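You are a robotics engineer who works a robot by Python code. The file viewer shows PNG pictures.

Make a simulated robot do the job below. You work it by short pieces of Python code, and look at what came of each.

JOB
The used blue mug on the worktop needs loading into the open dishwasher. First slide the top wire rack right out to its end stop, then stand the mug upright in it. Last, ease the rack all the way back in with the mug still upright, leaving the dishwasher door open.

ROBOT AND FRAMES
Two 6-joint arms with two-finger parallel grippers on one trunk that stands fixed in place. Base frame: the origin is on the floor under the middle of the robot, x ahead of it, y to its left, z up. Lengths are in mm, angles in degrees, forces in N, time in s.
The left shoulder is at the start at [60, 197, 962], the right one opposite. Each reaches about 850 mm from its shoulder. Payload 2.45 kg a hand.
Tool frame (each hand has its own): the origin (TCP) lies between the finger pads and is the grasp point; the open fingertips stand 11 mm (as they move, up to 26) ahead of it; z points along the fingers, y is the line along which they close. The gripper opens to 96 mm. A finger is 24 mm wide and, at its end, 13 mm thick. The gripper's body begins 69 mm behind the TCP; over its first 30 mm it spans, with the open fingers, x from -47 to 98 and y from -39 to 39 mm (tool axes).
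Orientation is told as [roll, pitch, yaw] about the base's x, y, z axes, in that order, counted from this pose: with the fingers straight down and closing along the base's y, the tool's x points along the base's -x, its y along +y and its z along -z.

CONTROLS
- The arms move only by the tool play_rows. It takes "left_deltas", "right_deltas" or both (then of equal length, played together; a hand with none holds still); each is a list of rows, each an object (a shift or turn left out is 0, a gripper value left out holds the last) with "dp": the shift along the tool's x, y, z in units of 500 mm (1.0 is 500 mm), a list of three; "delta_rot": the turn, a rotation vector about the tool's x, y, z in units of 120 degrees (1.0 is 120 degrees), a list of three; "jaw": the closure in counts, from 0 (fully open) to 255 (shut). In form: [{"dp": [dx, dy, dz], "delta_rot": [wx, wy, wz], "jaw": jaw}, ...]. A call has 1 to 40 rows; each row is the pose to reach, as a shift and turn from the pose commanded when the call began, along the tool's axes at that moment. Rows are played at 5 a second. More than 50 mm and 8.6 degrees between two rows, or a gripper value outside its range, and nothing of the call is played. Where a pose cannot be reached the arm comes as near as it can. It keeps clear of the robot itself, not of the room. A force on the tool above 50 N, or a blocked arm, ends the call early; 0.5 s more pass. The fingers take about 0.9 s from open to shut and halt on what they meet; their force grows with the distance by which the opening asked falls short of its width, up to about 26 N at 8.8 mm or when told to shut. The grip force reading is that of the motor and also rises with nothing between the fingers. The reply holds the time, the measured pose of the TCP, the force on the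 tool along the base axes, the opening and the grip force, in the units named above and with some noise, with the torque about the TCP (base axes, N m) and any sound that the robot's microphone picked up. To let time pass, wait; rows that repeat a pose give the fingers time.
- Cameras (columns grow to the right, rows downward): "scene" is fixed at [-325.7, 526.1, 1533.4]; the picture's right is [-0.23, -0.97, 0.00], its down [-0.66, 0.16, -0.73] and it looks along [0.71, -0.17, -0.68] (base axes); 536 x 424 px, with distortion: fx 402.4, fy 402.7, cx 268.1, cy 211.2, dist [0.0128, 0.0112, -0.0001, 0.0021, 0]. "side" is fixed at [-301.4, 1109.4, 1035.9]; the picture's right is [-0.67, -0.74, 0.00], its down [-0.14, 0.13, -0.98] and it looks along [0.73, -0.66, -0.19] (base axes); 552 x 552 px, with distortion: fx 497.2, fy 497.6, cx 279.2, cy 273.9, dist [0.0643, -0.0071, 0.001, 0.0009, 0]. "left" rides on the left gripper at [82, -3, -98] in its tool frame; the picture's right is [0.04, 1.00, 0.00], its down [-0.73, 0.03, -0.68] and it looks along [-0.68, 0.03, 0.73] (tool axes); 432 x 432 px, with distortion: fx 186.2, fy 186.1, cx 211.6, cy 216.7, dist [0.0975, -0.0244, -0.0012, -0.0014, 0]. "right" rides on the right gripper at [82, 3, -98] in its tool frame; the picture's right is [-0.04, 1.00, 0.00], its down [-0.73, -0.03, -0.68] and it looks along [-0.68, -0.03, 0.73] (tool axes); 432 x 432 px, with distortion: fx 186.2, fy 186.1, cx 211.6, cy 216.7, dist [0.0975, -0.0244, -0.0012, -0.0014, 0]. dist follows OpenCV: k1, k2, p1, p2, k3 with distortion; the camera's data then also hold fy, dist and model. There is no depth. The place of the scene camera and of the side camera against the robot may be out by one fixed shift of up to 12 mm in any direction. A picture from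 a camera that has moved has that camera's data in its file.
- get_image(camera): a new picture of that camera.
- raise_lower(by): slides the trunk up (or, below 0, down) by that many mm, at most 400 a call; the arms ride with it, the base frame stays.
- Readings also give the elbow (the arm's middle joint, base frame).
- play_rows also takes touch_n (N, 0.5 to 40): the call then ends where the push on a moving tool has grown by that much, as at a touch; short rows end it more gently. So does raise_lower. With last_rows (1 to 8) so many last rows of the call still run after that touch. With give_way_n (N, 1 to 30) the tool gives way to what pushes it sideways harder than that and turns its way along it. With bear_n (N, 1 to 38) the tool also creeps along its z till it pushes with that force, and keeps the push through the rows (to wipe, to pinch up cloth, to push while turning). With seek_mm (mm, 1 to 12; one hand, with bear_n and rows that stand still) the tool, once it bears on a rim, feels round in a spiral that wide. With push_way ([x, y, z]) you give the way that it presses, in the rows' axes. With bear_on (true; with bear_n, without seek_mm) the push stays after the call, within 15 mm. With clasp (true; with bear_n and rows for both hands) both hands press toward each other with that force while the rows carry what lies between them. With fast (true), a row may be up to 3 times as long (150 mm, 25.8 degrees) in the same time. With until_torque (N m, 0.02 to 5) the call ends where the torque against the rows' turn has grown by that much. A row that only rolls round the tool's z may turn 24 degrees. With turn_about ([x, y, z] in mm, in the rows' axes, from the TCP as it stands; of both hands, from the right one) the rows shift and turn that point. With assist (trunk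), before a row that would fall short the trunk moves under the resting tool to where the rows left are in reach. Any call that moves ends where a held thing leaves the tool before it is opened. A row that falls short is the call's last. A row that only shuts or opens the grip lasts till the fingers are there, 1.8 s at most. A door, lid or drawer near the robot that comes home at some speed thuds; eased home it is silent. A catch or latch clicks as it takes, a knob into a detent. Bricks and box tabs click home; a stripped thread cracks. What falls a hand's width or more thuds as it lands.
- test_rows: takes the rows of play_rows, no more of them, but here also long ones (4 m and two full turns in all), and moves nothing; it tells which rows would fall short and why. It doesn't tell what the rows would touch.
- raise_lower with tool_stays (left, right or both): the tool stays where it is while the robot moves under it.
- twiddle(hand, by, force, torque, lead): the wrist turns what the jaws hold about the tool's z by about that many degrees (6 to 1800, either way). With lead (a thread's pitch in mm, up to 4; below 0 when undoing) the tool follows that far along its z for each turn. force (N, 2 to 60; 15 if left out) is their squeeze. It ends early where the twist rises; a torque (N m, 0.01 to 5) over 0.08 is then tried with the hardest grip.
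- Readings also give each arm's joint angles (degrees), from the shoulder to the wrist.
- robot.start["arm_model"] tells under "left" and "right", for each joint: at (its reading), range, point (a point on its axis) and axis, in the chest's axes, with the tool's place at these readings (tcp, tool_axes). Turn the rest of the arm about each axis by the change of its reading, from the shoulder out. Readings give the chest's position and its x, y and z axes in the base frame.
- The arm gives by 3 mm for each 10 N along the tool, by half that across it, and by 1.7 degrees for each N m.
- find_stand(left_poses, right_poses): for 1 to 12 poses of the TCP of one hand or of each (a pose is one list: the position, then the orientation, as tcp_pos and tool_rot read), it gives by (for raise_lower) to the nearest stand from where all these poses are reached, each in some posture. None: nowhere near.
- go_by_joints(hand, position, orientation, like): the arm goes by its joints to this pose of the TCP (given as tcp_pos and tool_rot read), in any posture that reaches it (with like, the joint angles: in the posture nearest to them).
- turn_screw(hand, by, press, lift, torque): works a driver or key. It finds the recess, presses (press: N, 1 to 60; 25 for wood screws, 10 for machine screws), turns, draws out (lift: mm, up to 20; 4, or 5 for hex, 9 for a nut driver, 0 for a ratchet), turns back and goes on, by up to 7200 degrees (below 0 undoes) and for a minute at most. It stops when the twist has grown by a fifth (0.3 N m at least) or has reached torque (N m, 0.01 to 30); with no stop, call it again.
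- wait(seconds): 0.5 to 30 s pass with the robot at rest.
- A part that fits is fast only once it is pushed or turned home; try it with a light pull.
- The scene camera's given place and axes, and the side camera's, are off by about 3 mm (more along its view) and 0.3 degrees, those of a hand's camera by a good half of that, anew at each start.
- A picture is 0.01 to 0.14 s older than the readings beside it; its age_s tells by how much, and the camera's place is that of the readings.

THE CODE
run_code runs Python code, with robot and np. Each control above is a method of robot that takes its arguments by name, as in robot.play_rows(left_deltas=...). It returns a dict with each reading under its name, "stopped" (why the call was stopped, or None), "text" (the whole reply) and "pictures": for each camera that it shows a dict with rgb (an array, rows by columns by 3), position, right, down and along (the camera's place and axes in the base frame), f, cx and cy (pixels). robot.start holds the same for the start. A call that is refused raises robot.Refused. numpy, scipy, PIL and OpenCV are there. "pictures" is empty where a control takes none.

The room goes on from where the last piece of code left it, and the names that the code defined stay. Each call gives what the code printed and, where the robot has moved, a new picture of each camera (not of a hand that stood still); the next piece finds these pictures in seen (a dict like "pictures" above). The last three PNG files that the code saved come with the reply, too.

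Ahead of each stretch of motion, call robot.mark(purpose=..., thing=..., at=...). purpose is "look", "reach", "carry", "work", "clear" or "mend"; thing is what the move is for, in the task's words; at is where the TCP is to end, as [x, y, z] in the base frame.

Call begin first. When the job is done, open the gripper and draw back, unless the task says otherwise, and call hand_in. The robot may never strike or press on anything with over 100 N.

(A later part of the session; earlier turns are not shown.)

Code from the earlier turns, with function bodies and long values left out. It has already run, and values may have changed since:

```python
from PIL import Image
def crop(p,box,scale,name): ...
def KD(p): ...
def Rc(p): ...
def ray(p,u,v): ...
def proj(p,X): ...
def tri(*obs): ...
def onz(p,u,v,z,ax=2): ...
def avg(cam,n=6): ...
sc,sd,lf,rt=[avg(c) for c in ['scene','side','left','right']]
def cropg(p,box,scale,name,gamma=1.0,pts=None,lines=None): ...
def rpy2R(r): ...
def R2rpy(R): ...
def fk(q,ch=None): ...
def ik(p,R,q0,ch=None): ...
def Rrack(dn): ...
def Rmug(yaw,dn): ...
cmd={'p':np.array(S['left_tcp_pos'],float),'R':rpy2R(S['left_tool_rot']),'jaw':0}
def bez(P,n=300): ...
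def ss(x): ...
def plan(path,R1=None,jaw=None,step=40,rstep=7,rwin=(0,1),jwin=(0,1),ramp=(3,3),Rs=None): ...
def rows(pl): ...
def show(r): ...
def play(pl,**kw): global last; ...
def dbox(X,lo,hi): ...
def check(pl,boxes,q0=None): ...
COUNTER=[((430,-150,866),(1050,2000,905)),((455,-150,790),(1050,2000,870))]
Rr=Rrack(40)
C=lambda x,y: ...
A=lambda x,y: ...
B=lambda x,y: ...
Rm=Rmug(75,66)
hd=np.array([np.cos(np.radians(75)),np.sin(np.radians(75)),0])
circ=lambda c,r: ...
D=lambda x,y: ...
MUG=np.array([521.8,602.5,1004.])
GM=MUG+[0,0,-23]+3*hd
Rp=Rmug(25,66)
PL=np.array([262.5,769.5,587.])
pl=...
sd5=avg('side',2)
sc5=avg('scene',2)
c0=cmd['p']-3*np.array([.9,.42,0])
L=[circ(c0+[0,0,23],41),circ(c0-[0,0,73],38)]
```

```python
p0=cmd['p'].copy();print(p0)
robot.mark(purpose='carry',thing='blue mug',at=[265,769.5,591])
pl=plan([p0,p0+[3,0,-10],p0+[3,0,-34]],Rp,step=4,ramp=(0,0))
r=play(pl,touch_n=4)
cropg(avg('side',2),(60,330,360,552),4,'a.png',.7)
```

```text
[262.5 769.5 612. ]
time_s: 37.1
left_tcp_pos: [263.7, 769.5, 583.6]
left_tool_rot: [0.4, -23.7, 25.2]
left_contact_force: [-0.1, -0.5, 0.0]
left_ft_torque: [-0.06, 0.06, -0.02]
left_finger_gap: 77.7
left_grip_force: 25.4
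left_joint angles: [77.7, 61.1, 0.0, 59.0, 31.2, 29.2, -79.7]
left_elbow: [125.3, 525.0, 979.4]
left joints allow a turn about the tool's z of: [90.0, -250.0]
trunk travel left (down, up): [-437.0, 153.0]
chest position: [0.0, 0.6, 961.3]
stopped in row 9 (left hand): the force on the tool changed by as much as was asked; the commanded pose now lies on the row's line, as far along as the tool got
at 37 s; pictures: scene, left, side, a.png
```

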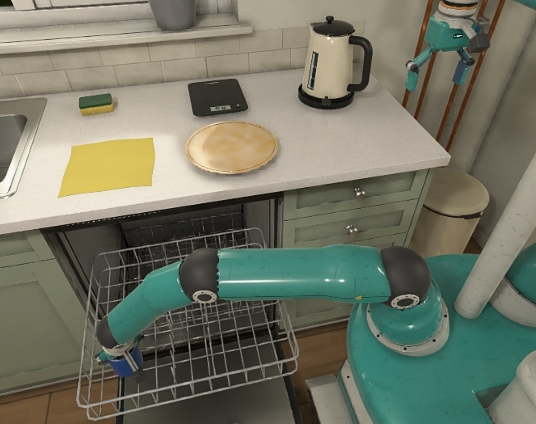

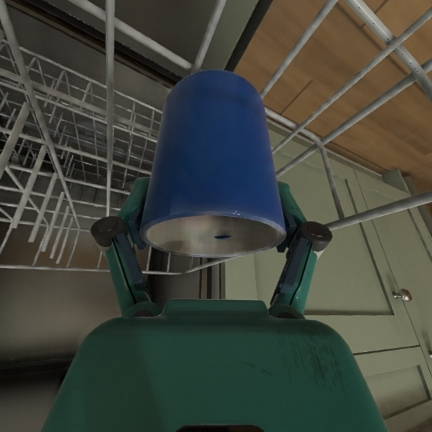

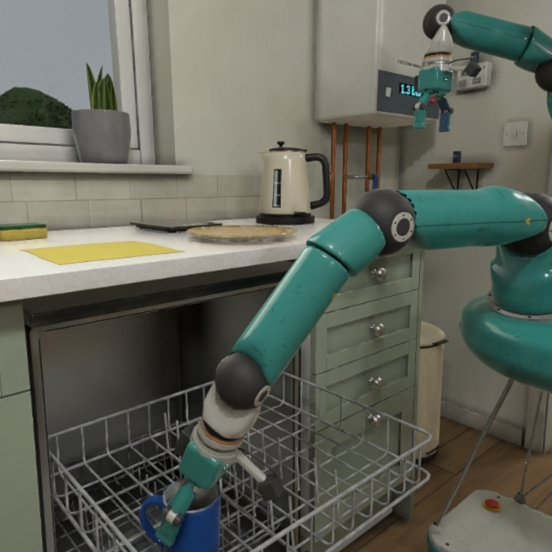

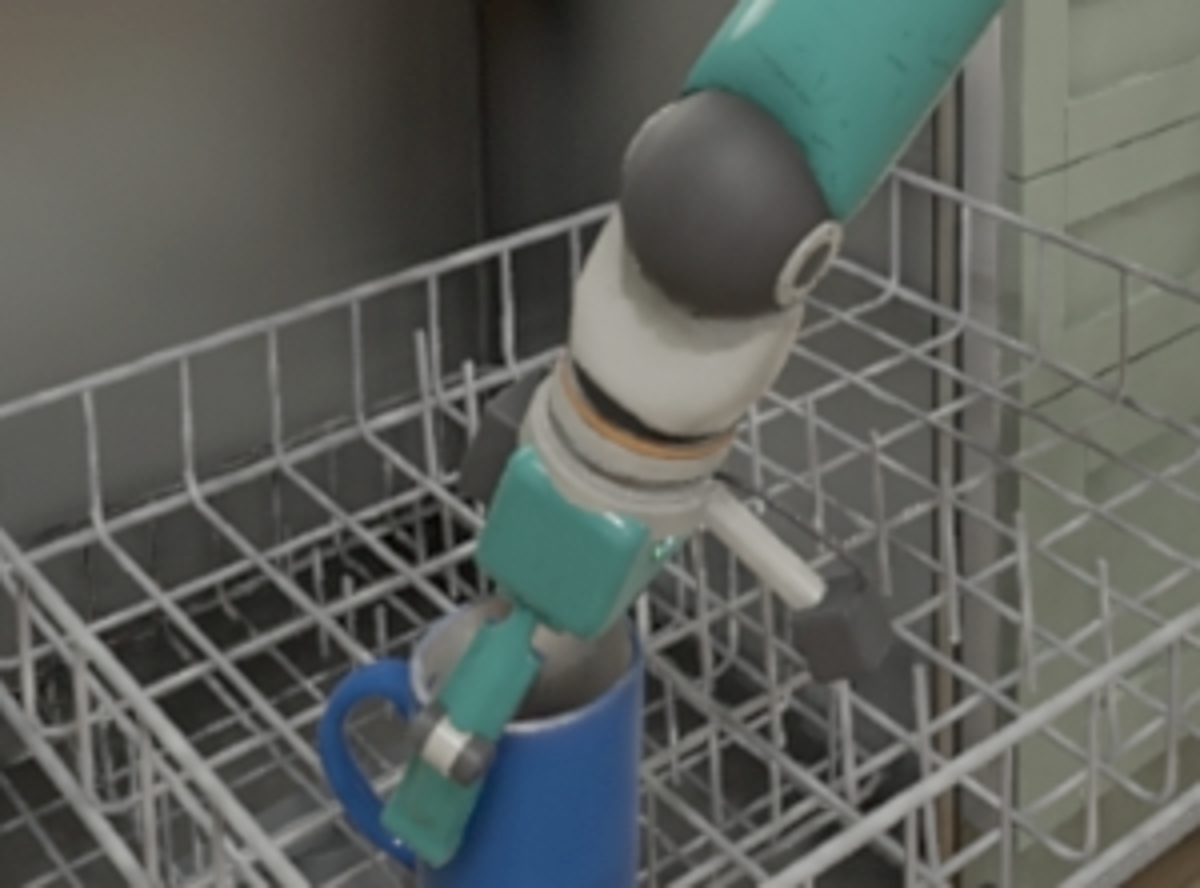

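```python
cmd['p']=np.array([265.,769.5,583.6]);cmd['R']=Rp;cmd['jaw']=0
PP=np.array([78,609.5,575.])
p0=cmd['p'].copy();p1=p0-45*Rp[:,2]
path=np.r_[np.linspace(p0,p1,20)[:-1],bez([p1,p1-75*Rp[:,2],[90,640,730],[30,609.5,620],PP])]
pl=plan(path,Rr,jaw=255,step=28,rwin=(0.18,.9),jwin=(0.25,.75),ramp=(2,2))
for p,R,j in pl:
    g=96*(1-j/255)/2;zt=11+15*min(1,j/150)
    F=p+np.array([[x,s*y,z] for x in(-12,0,12) for s in(1,-1) for y in(g,g+13) for z in(zt,zt-20,zt-45)]+[[x,y,z] for x in (75,110) for y in(-15,15) for z in(-88,-120)])@R.T
    dm=np.hypot(np.maximum(0,np.hypot(F[:,0]-262,F[:,1]-768)-41),np.maximum(0,F[:,2]-607)).min()
    print(p.round(),j,int(dm),int(dbox(F,(130,330,500),(142,890,590)).min()),int(dbox(F,(150,545,500),(560,675,595)).min()))
q=check(pl,COUNTER);print(robot.test_rows(left_deltas=rows(pl))['text'])
check([(np.array([x,609.5,575]),Rr,None) for x in (200,300,400,480,520)],COUNTER,q)
```

```text
[263. 769. 589.] 0 6 34 32
[259. 767. 598.] 0 6 44 30
[253. 764. 613.] 0 7 58 31
[247. 761. 628.] 0 13 73 33
[239. 756. 641.] 0 25 74 39
[229. 750. 652.] 0 37 72 46
[218. 742. 662.] 6 47 69 54
[207. 733. 669.] 28 54 66 61
[194. 724. 675.] 50 61 62 66
[182. 715. 679.] 72 69 59 70
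[169. 705. 682.] 94 78 57 72
[156. 696. 683.] 116 89 55 62
[143. 686. 683.] 139 100 52 56
[130. 676. 681.] 161 112 51 55
[118. 666. 677.] 183 124 52 58
[106. 657. 672.] 205 135 52 60
[ 94. 647. 665.] 227 145 53 63
[ 84. 639. 657.] 249 155 53 64
[ 75. 631. 646.] 255 164 52 63
[ 68. 623. 633.] 255 172 49 62
[ 64. 617. 619.] 255 178 43 60
[ 64. 613. 603.] 255 181 38 58
[ 68. 610. 588.] 255 179 33 53
[ 74. 610. 579.] 255 175 27 47
[ 78. 610. 575.] 255 172 23 43
[263. 769. 589.] [ 78.  60.   0.  60.  32.  29. -81.] 0.0 0 [[210, 203, 199], [192, 198, 213]]
[259. 767. 598.] [ 78.  58.   0.  63.  33.  29. -82.] 0.0 0 [[206, 203, 200], [193, 198, 217]]
[253. 764. 613.] [ 78.  55.   0.  66.  33.  29. -83.] 0.0 0 [[202, 203, 203], [194, 198, 223]]
[247. 761. 628.] [ 79.  53.   0.  69.  34.  29. -84.] 0.0 0 [[199, 203, 207], [192, 198, 229]]
[239. 756. 641.] [ 80.  50.   0.  73.  35.  29. -85.] 0.0 0 [[200, 206, 213], [195, 201, 237]]
[229. 750. 652.] [ 80.  47.   0.  76.  37.  29. -88.] 0.0 0 [[205, 211, 223], [201, 207, 248]]
[218. 742. 662.] [ 82.  45.   0.  79.  39.  29. -89.] 0.0 6 [[213, 219, 236], [209, 216, 261]]
[207. 733. 669.] [ 83.  43.   0.  82.  42.  31. -90.] 0.0 28 [[222, 228, 251], [220, 227, 276]]
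[194. 724. 675.] [ 85.  42.   0.  84.  44.  33. -89.] 0.0 50 [[230, 239, 268], [232, 239, 293]]
[182. 715. 679.] [ 87.  41.   0.  85.  46.  36. -88.] 0.0 72 [[241, 250, 286], [240, 253, 311]]
[169. 705. 682.] [ 90.  41.   0.  87.  49.  39. -87.] 0.0 94 [[254, 264, 306], [245, 267, 331]]
[156. 696. 683.] [ 92.  40.   0.  88.  51.  43. -85.] 0.0 116 [[268, 278, 326], [252, 282, 352]]
[143. 686. 683.] [ 94.  41.   0.  89.  53.  46. -83.] 0.0 139 [[275, 293, 345], [261, 298, 372]]
[130. 676. 681.] [ 97.  42.   0.  89.  55.  49. -81.] 0.0 161 [[283, 309, 362], [271, 314, 391]]
[118. 666. 677.] [100.  43.   0.  90.  57.  52. -79.] 0.0 183 [[292, 325, 379], [282, 330, 408]]
[106. 657. 672.] [102.  44.   0.  90.  58.  55. -78.] 0.0 205 [[304, 341, 393], [295, 345, 424]]
[ 94. 647. 665.] [104.  46.   0.  91.  60.  58. -76.] 0.0 227 [[316, 357, 404], [308, 360, 437]]
[ 84. 639. 657.] [106.  48.   0.  91.  61.  60. -75.] 0.0 249 [[330, 372, 411], [321, 374, 446]]
[ 75. 631. 646.] [108.  50.   0.  90.  62.  61. -74.] 0.0 255 [[343, 387, 417], [334, 387, 452]]
[ 68. 623. 633.] [109.  52.   0.  90.  63.  62. -74.] 0.0 255 [[357, 400, 421], [346, 398, 455]]
[ 64. 617. 619.] [110.  55.   0.  89.  63.  63. -74.] 0.0 255 [[368, 410, 423], [355, 407, 456]]
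[ 64. 613. 603.] [110.  57.   0.  88.  64.  62. -75.] 0.0 255 [[378, 418, 422], [361, 412, 455]]
[ 68. 610. 588.] [109.  59.   0.  87.  65.  61. -76.] 0.0 255 [[383, 421, 418], [364, 412, 450]]
[ 74. 610. 579.] [108.  61.   0.  86.  66.  61. -77.] 0.0 255 [[384, 420, 414], [362, 410, 446]]
[ 78. 610. 575.] [108.  61.   0.  86.  66.  60. -77.] 0.0 255 [[384, 419, 412], [361, 407, 443]]
every row is in reach
[200. 610. 575.] [ 94.  59.   0.  93.  80.  52. -79.] 0.0 None [[302, 320, 333], [261, 297, 360]]
[300. 610. 575.] [ 81.  59.   0.  92.  89.  46. -77.] 0.0 None [[240, 251, 249], [196, 214, 269]]
[400. 610. 575.] [ 70.  62.   0.  84.  94.  40. -71.] 0.0 None [[200, 187, 164], [139, 145, 174]]
[480. 610. 575.] [ 62.  66.   0.  73.  93.  35. -61.] 0.0 None [[174, 135, 100], [107, 93, 100]]
[520. 610. 575.] [ 58.  69.   0.  65.  88.  32. -52.] 0.0 None [[172, 113, 72], [97, 68, 65]]
at 37 s; pictures: scene, side
```

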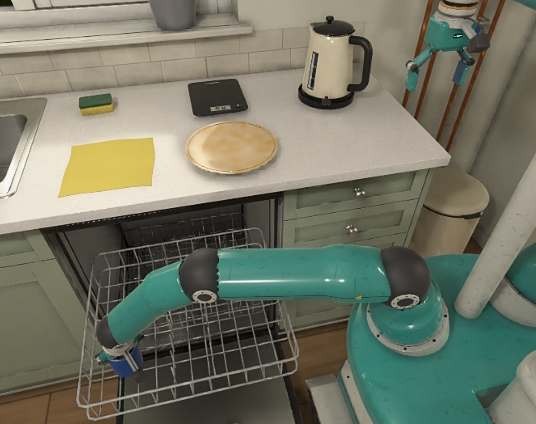

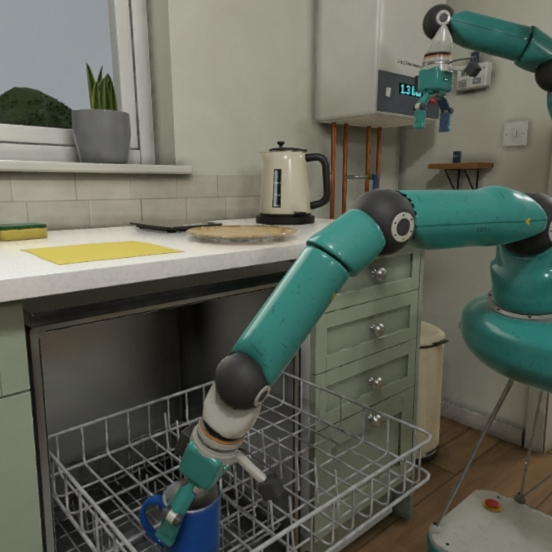

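```python
robot.mark(purpose='clear',thing='blue mug',at=p0.tolist())
r=play([(cmd['p'].copy(),cmd['R'],0)])
```

```text
time_s: 37.9
left_tcp_pos: [263.8, 769.7, 583.3]
left_tool_rot: [0.1, -24.2, 25.3]
left_contact_force: [0.0, 0.4, -0.5]
left_mean force: [-0.11, -0.06, -0.54]
left_ft_torque: [0.03, 0.0, 0.03]
left_finger_gap: 95.6
left_grip_force: 0.1
left_joint angles: [77.9, 61.3, 0.0, 58.7, 32.1, 29.5, -80.4]
left_elbow: [127.6, 528.4, 978.4]
left joints allow a turn about the tool's z of: [90.0, -250.0]
trunk travel left (down, up): [-437.0, 153.0]
chest position: [-0.1, 0.6, 961.3]
at 38 s; pictures: scene, left, side
```

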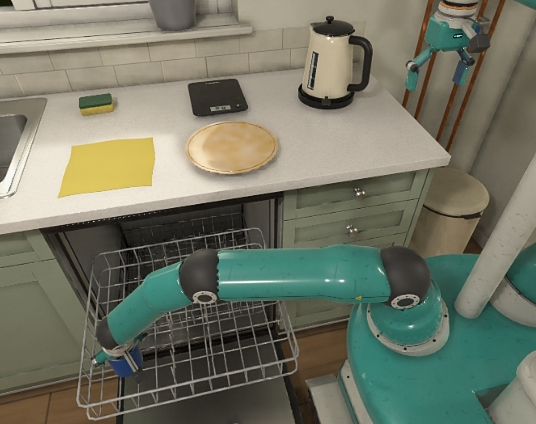

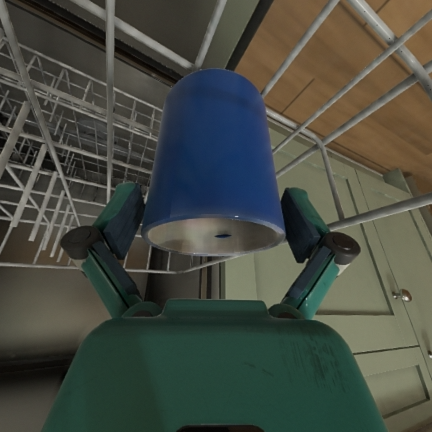

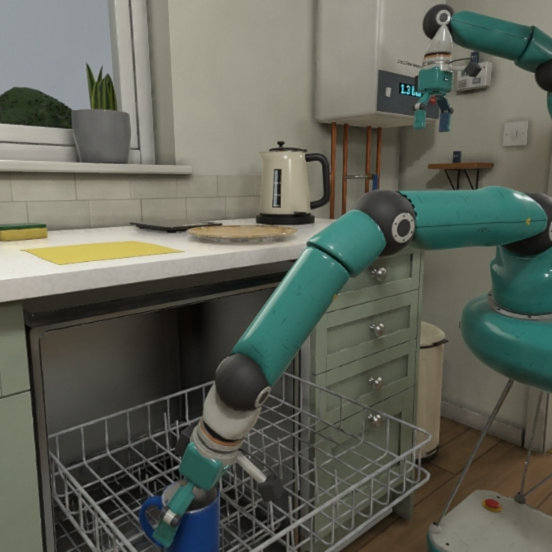

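```python
PP=np.array([86,609.5,575.])
path=np.r_[np.linspace(p0,p1,20)[:-1],bez([p1,p1-75*Rp[:,2],[95,640,720],[40,609.5,615],PP])]
pl=plan(path,Rr,jaw=255,step=28,rwin=(0.18,.92),jwin=(0.25,.75),ramp=(2,2))
robot.mark(purpose='reach',thing='top wire rack',at=PP.tolist())
r=play(pl)
cropg(avg('scene',2),(65,215,315,424),5,'a.png',.7)
```

```text
time_s: 43.3
left_tcp_pos: [85.3, 609.1, 573.7]
left_tool_rot: [-50.0, -0.1, 90.0]
left_contact_force: [1.5, 0.3, -0.6]
left_ft_torque: [0.02, -0.02, 0.05]
left_finger_gap: 0.1
left_grip_force: 19.2
left_joint angles: [107.3, 60.5, 0.0, 87.0, 67.1, 59.9, -77.3]
left_elbow: [-31.6, 520.2, 987.5]
left joints allow a turn about the tool's z of: [90.0, -250.0]
trunk travel left (down, up): [-437.0, 153.0]
chest position: [-0.2, 0.6, 961.3]
at 43 s; pictures: scene, left, side, a.png
```

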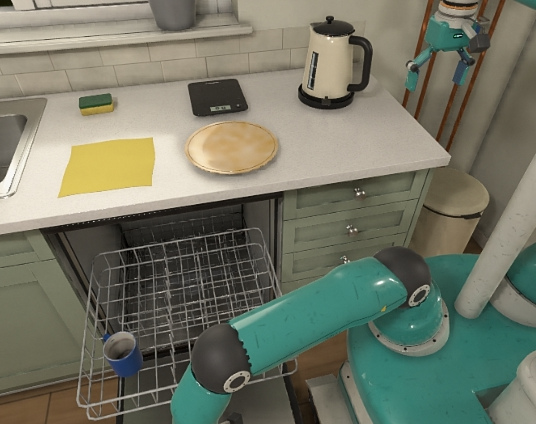

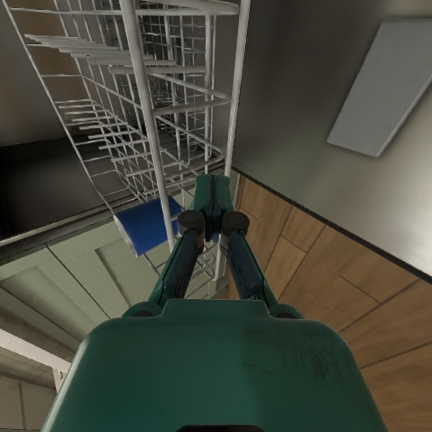

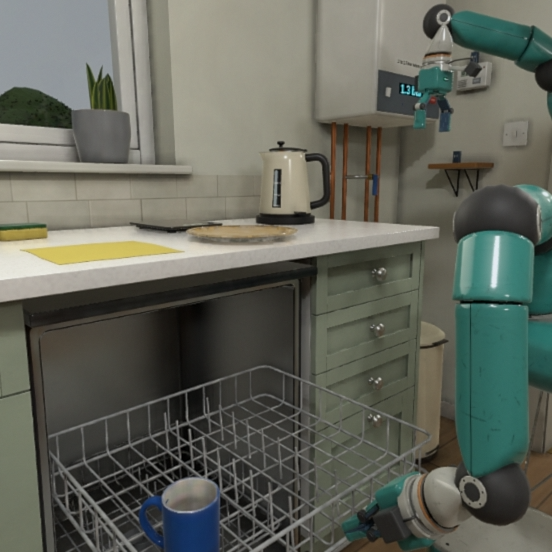

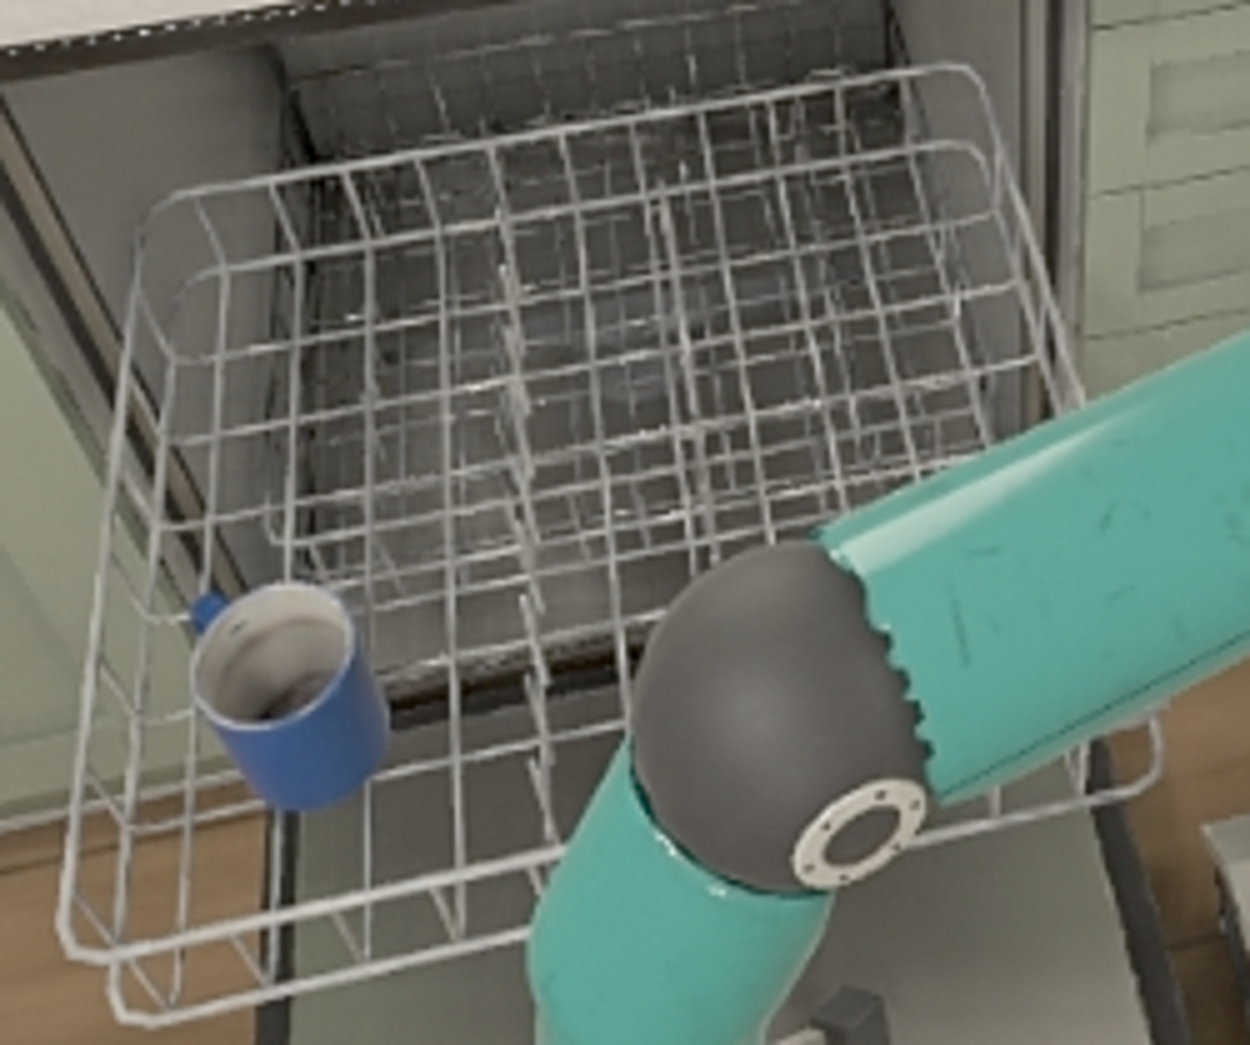

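```python
v=np.r_[[3,4,5,5,5,5,6,8,10,12],[14]*21,[12,10,8,6,4]];xs=86+np.cumsum(v);print(len(v),xs[-1])
robot.mark(purpose='work',thing='top wire rack',at=[512,609.5,575])
r=play([(np.array([x,609.5,575.]),Rr,None) for x in xs])
cropg(avg('side',2),(30,320,290,510),5,'a.png',.7,pts=[[539.5,611+45.3*k,578] for k in range(-5,6)])
```

```text
36 483
time_s: 51.0
left_tcp_pos: [480.3, 610.5, 573.8]
left_tool_rot: [-50.0, -0.1, 90.0]
left_contact_force: [-1.6, 0.3, -0.4]
left_ft_torque: [-0.05, 0.0, -0.01]
left_finger_gap: 0.1
left_grip_force: 19.3
left_joint angles: [62.0, 65.9, 0.0, 73.0, 92.2, 34.8, -60.2]
left_elbow: [212.4, 497.6, 962.7]
left joints allow a turn about the tool's z of: [110.0, -230.0]
trunk travel left (down, up): [-437.0, 153.0]
chest position: [0.0, 0.6, 961.3]
at 51 s; pictures: scene, left, side, a.png
```

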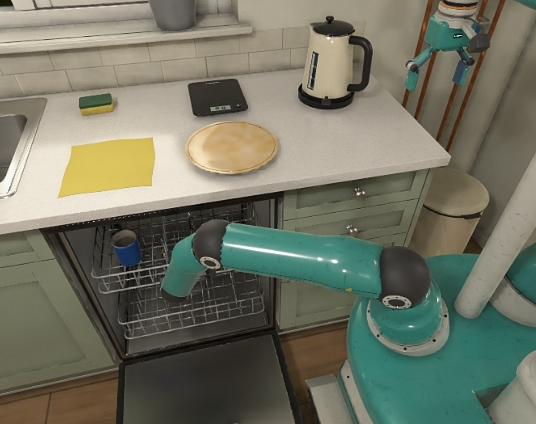

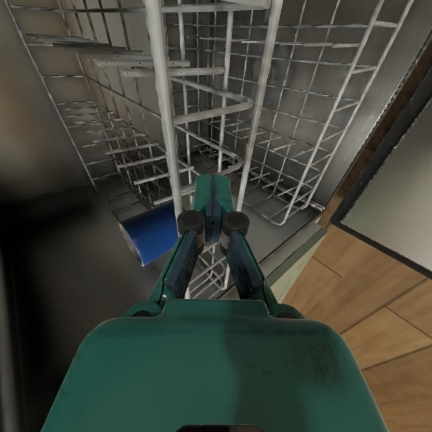

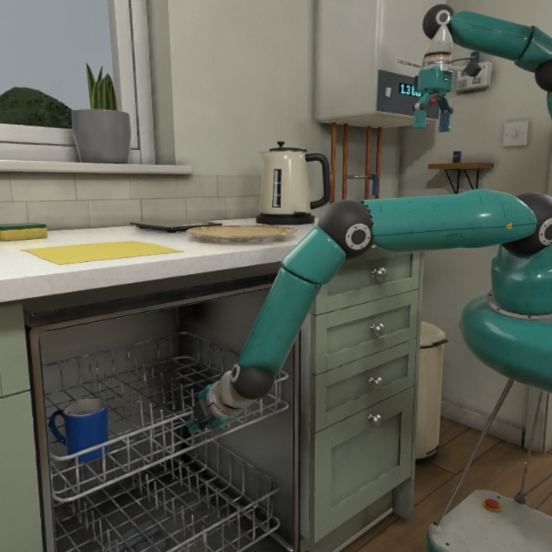

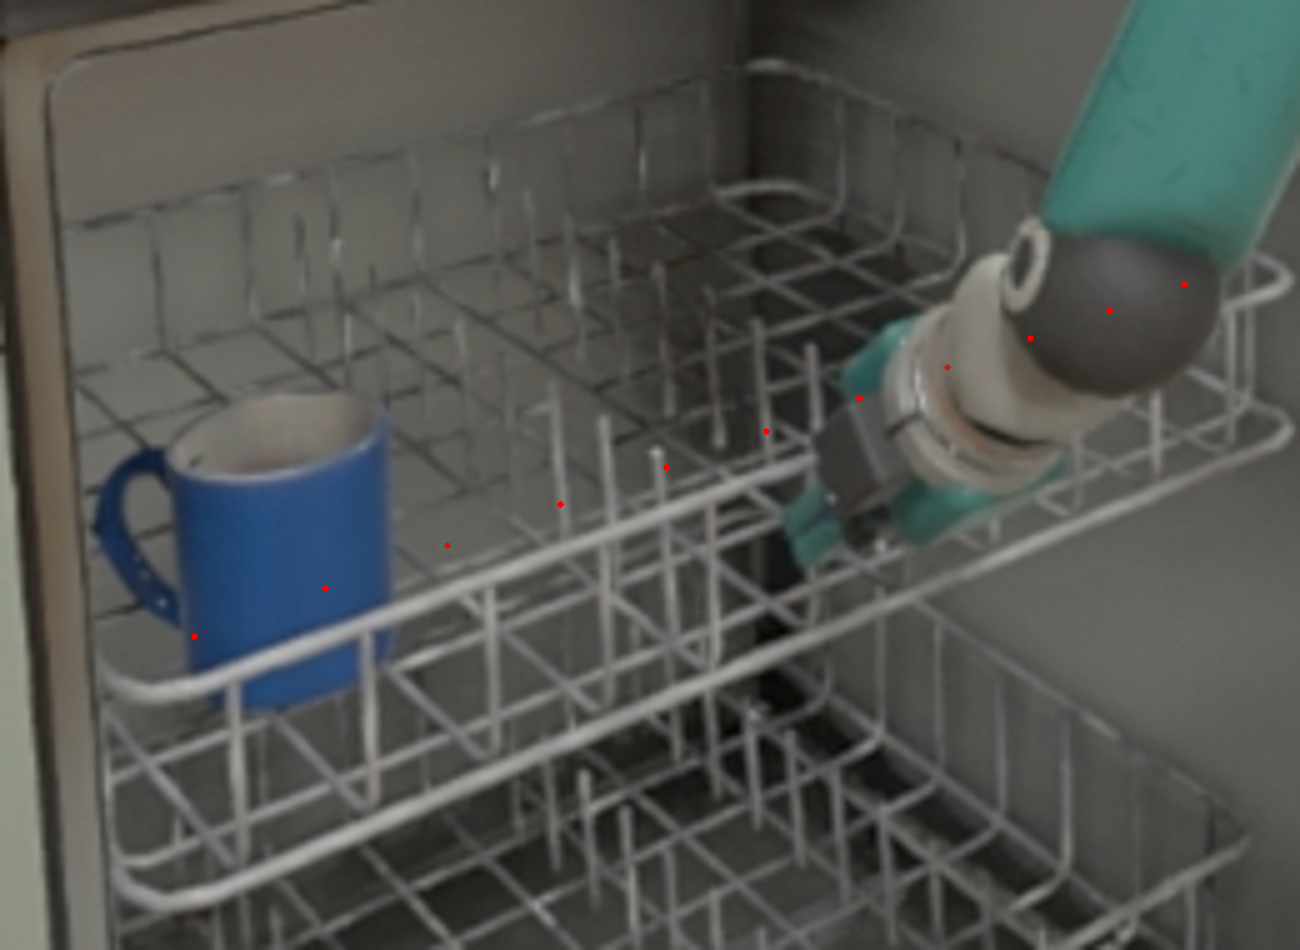

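```python
robot.mark(purpose='work',thing='top wire rack',at=[513,609.5,575])
print(cmd['p'])
r=play([(cmd['p']+[3.5*k,0,0],Rr,None) for k in range(1,15)],touch_n=12)
cropg(avg('side',2),(30,320,290,510),5,'a.png',.7,pts=[[539.5,611+45.3*k,578] for k in range(-5,6)])
```

```text
[483.  609.5 575. ]
time_s: 53.8
left_tcp_pos: [513.1, 609.4, 571.4]
left_tool_rot: [-50.0, -0.1, 90.0]
left_contact_force: [-3.1, 0.1, -0.2]
left_ft_torque: [-0.02, 0.02, 0.01]
left_finger_gap: 0.1
left_grip_force: 19.3
left_joint angles: [59.0, 68.6, 0.0, 67.1, 89.5, 32.8, -54.4]
left_elbow: [226.2, 487.7, 952.4]
left joints allow a turn about the tool's z of: [110.0, -220.0]
trunk travel left (down, up): [-438.0, 152.0]
chest position: [-0.2, 0.6, 961.3]
stopped in row 12 (left hand): the force on the tool changed by as much as was asked; the commanded pose now lies on the row's line, as far along as the tool got
at 54 s; pictures: scene, left, side, a.png
```

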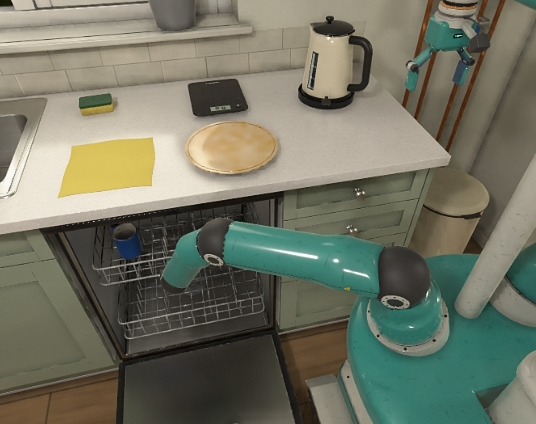

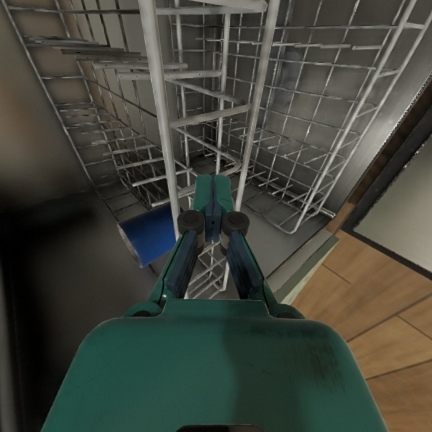

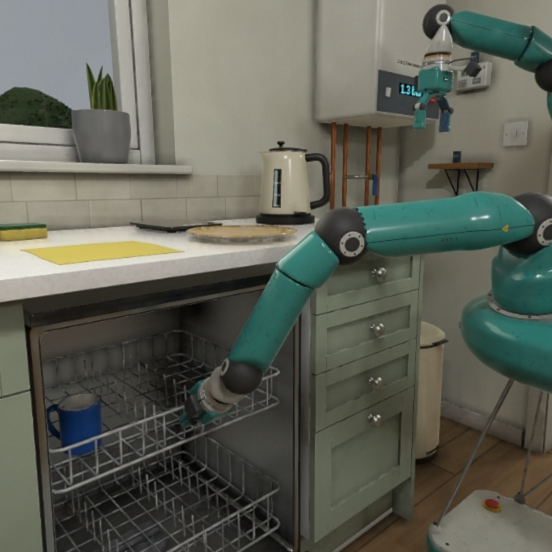

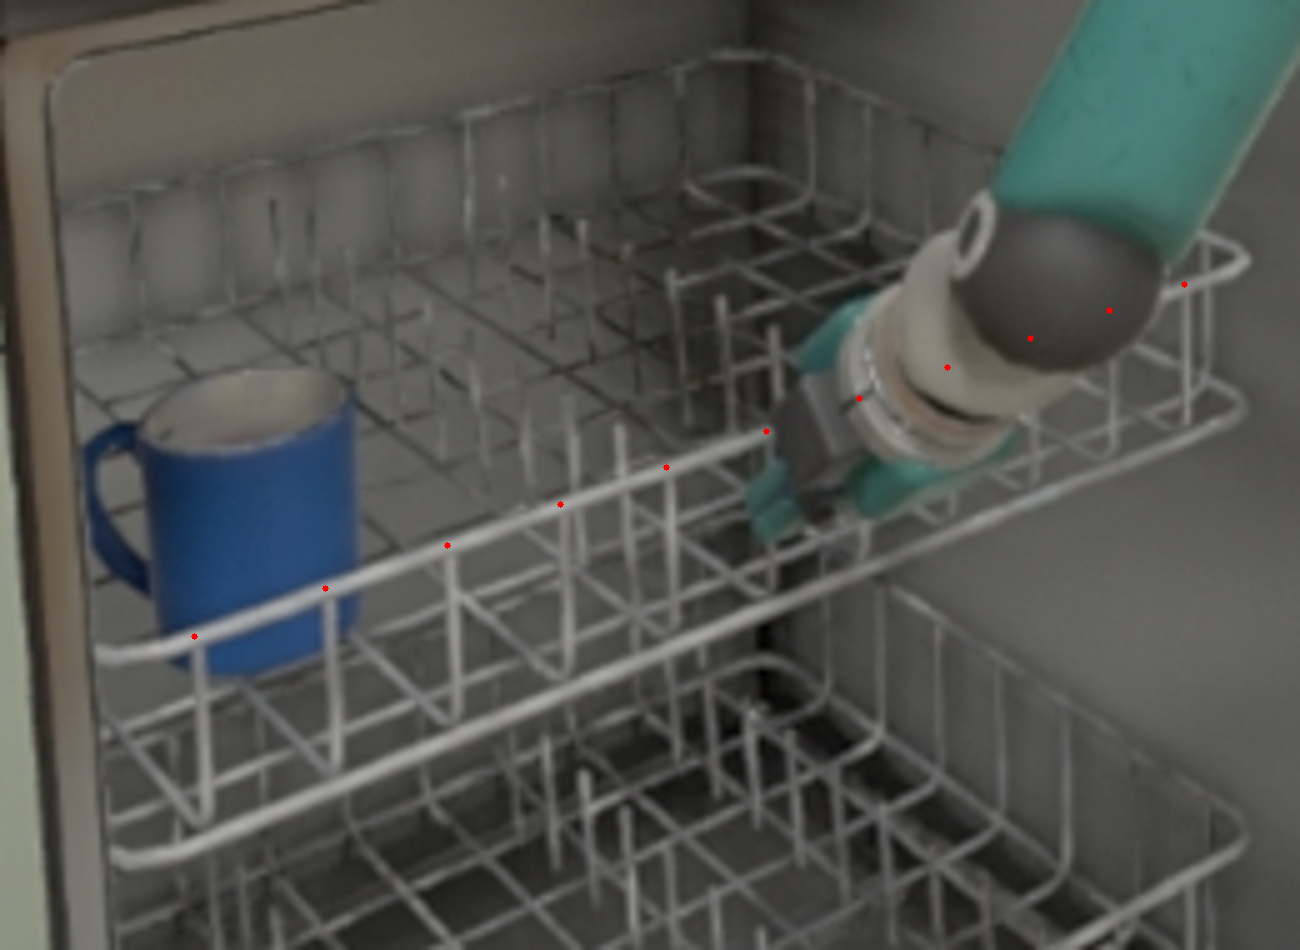

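```python
E=np.array([290,590,700.])
robot.mark(purpose='clear',thing='top wire rack',at=E.tolist())
pl=plan(bez([cmd['p'],cmd['p']+[-110,0,35],E]),Rr,jaw=0,step=32,jwin=(0.15,.7),ramp=(2,2))
r=play(pl)
sdE,scE=avg('side',3),avg('scene',3)
cropg(sdE,(30,320,290,510),5,'a.png',.7,pts=[[539.5,611+45.3*k,578] for k in range(-5,6)])
Image.fromarray(np.hstack([sc['rgb'],scE['rgb']])).resize((1608,636)).save('b.png')
```

```text
time_s: 56.5
left_tcp_pos: [287.3, 591.5, 701.7]
left_tool_rot: [-49.8, 0.0, 90.2]
left_contact_force: [0.0, 0.2, 0.1]
left_ft_torque: [0.0, -0.02, -0.02]
left_finger_gap: 96.0
left_grip_force: 0.1
left_joint angles: [81.8, 36.8, 0.0, 110.3, 85.8, 46.6, -72.6]
left_elbow: [93.4, 495.6, 1118.4]
left joints allow a turn about the tool's z of: [100.0, -240.0]
trunk travel left (down, up): [-438.0, 152.0]
chest position: [0.0, 0.6, 961.3]
at 57 s; pictures: scene, left, side, a.png, b.png
```

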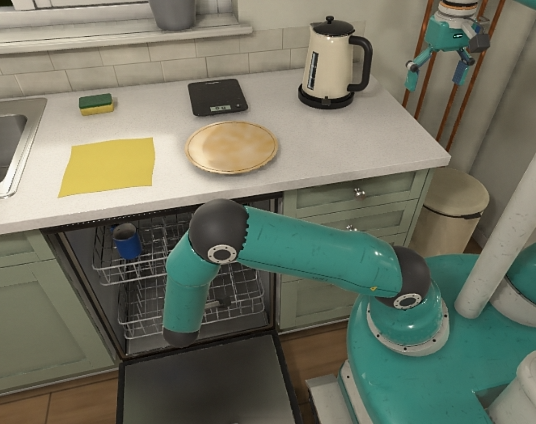

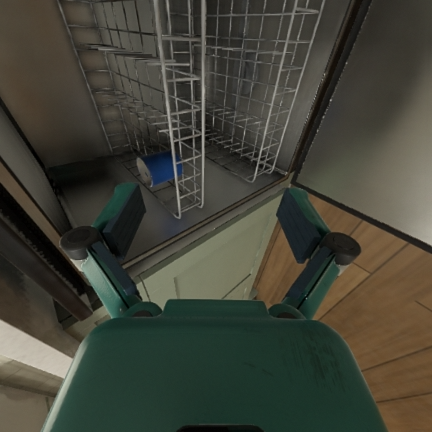

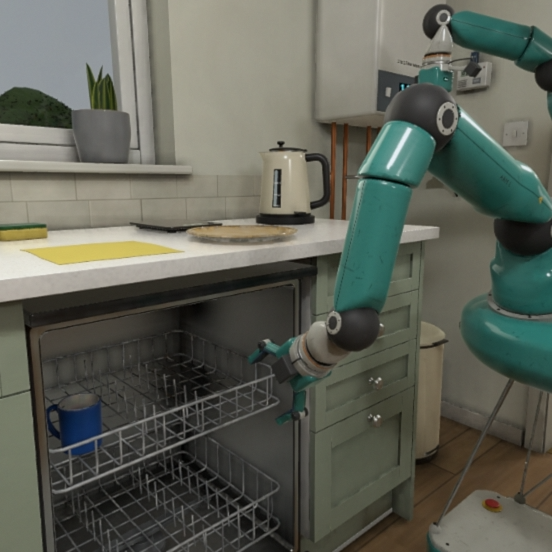

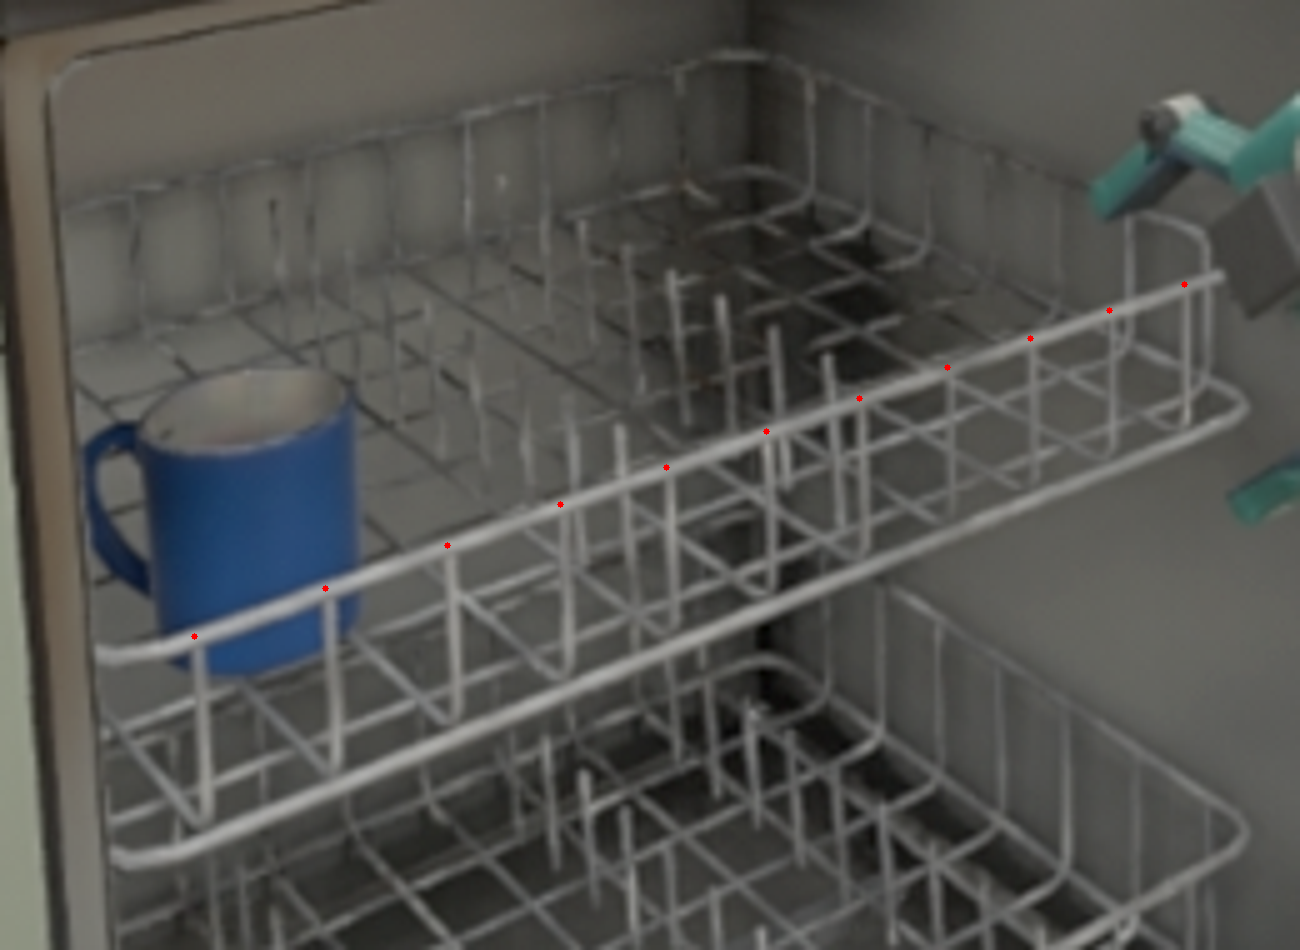

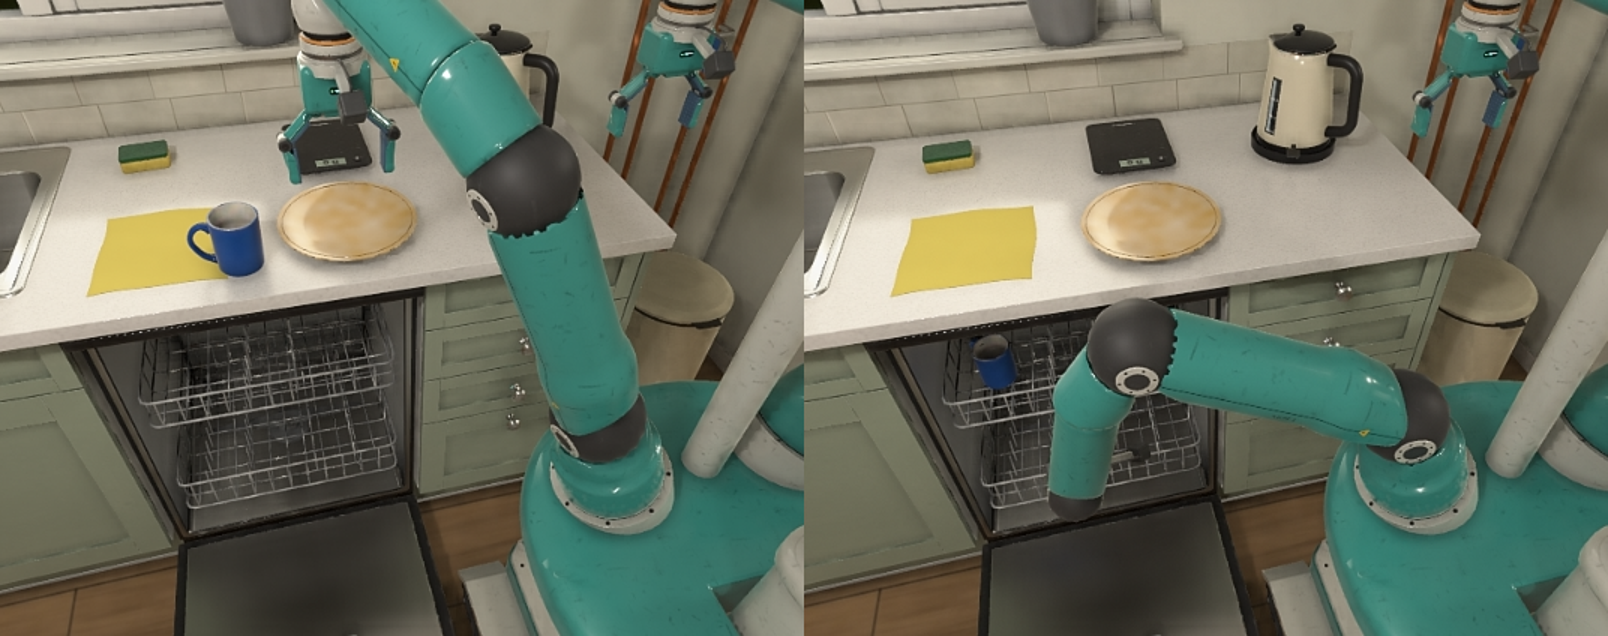

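Request:
hand_in()

```text
Handed in.
```

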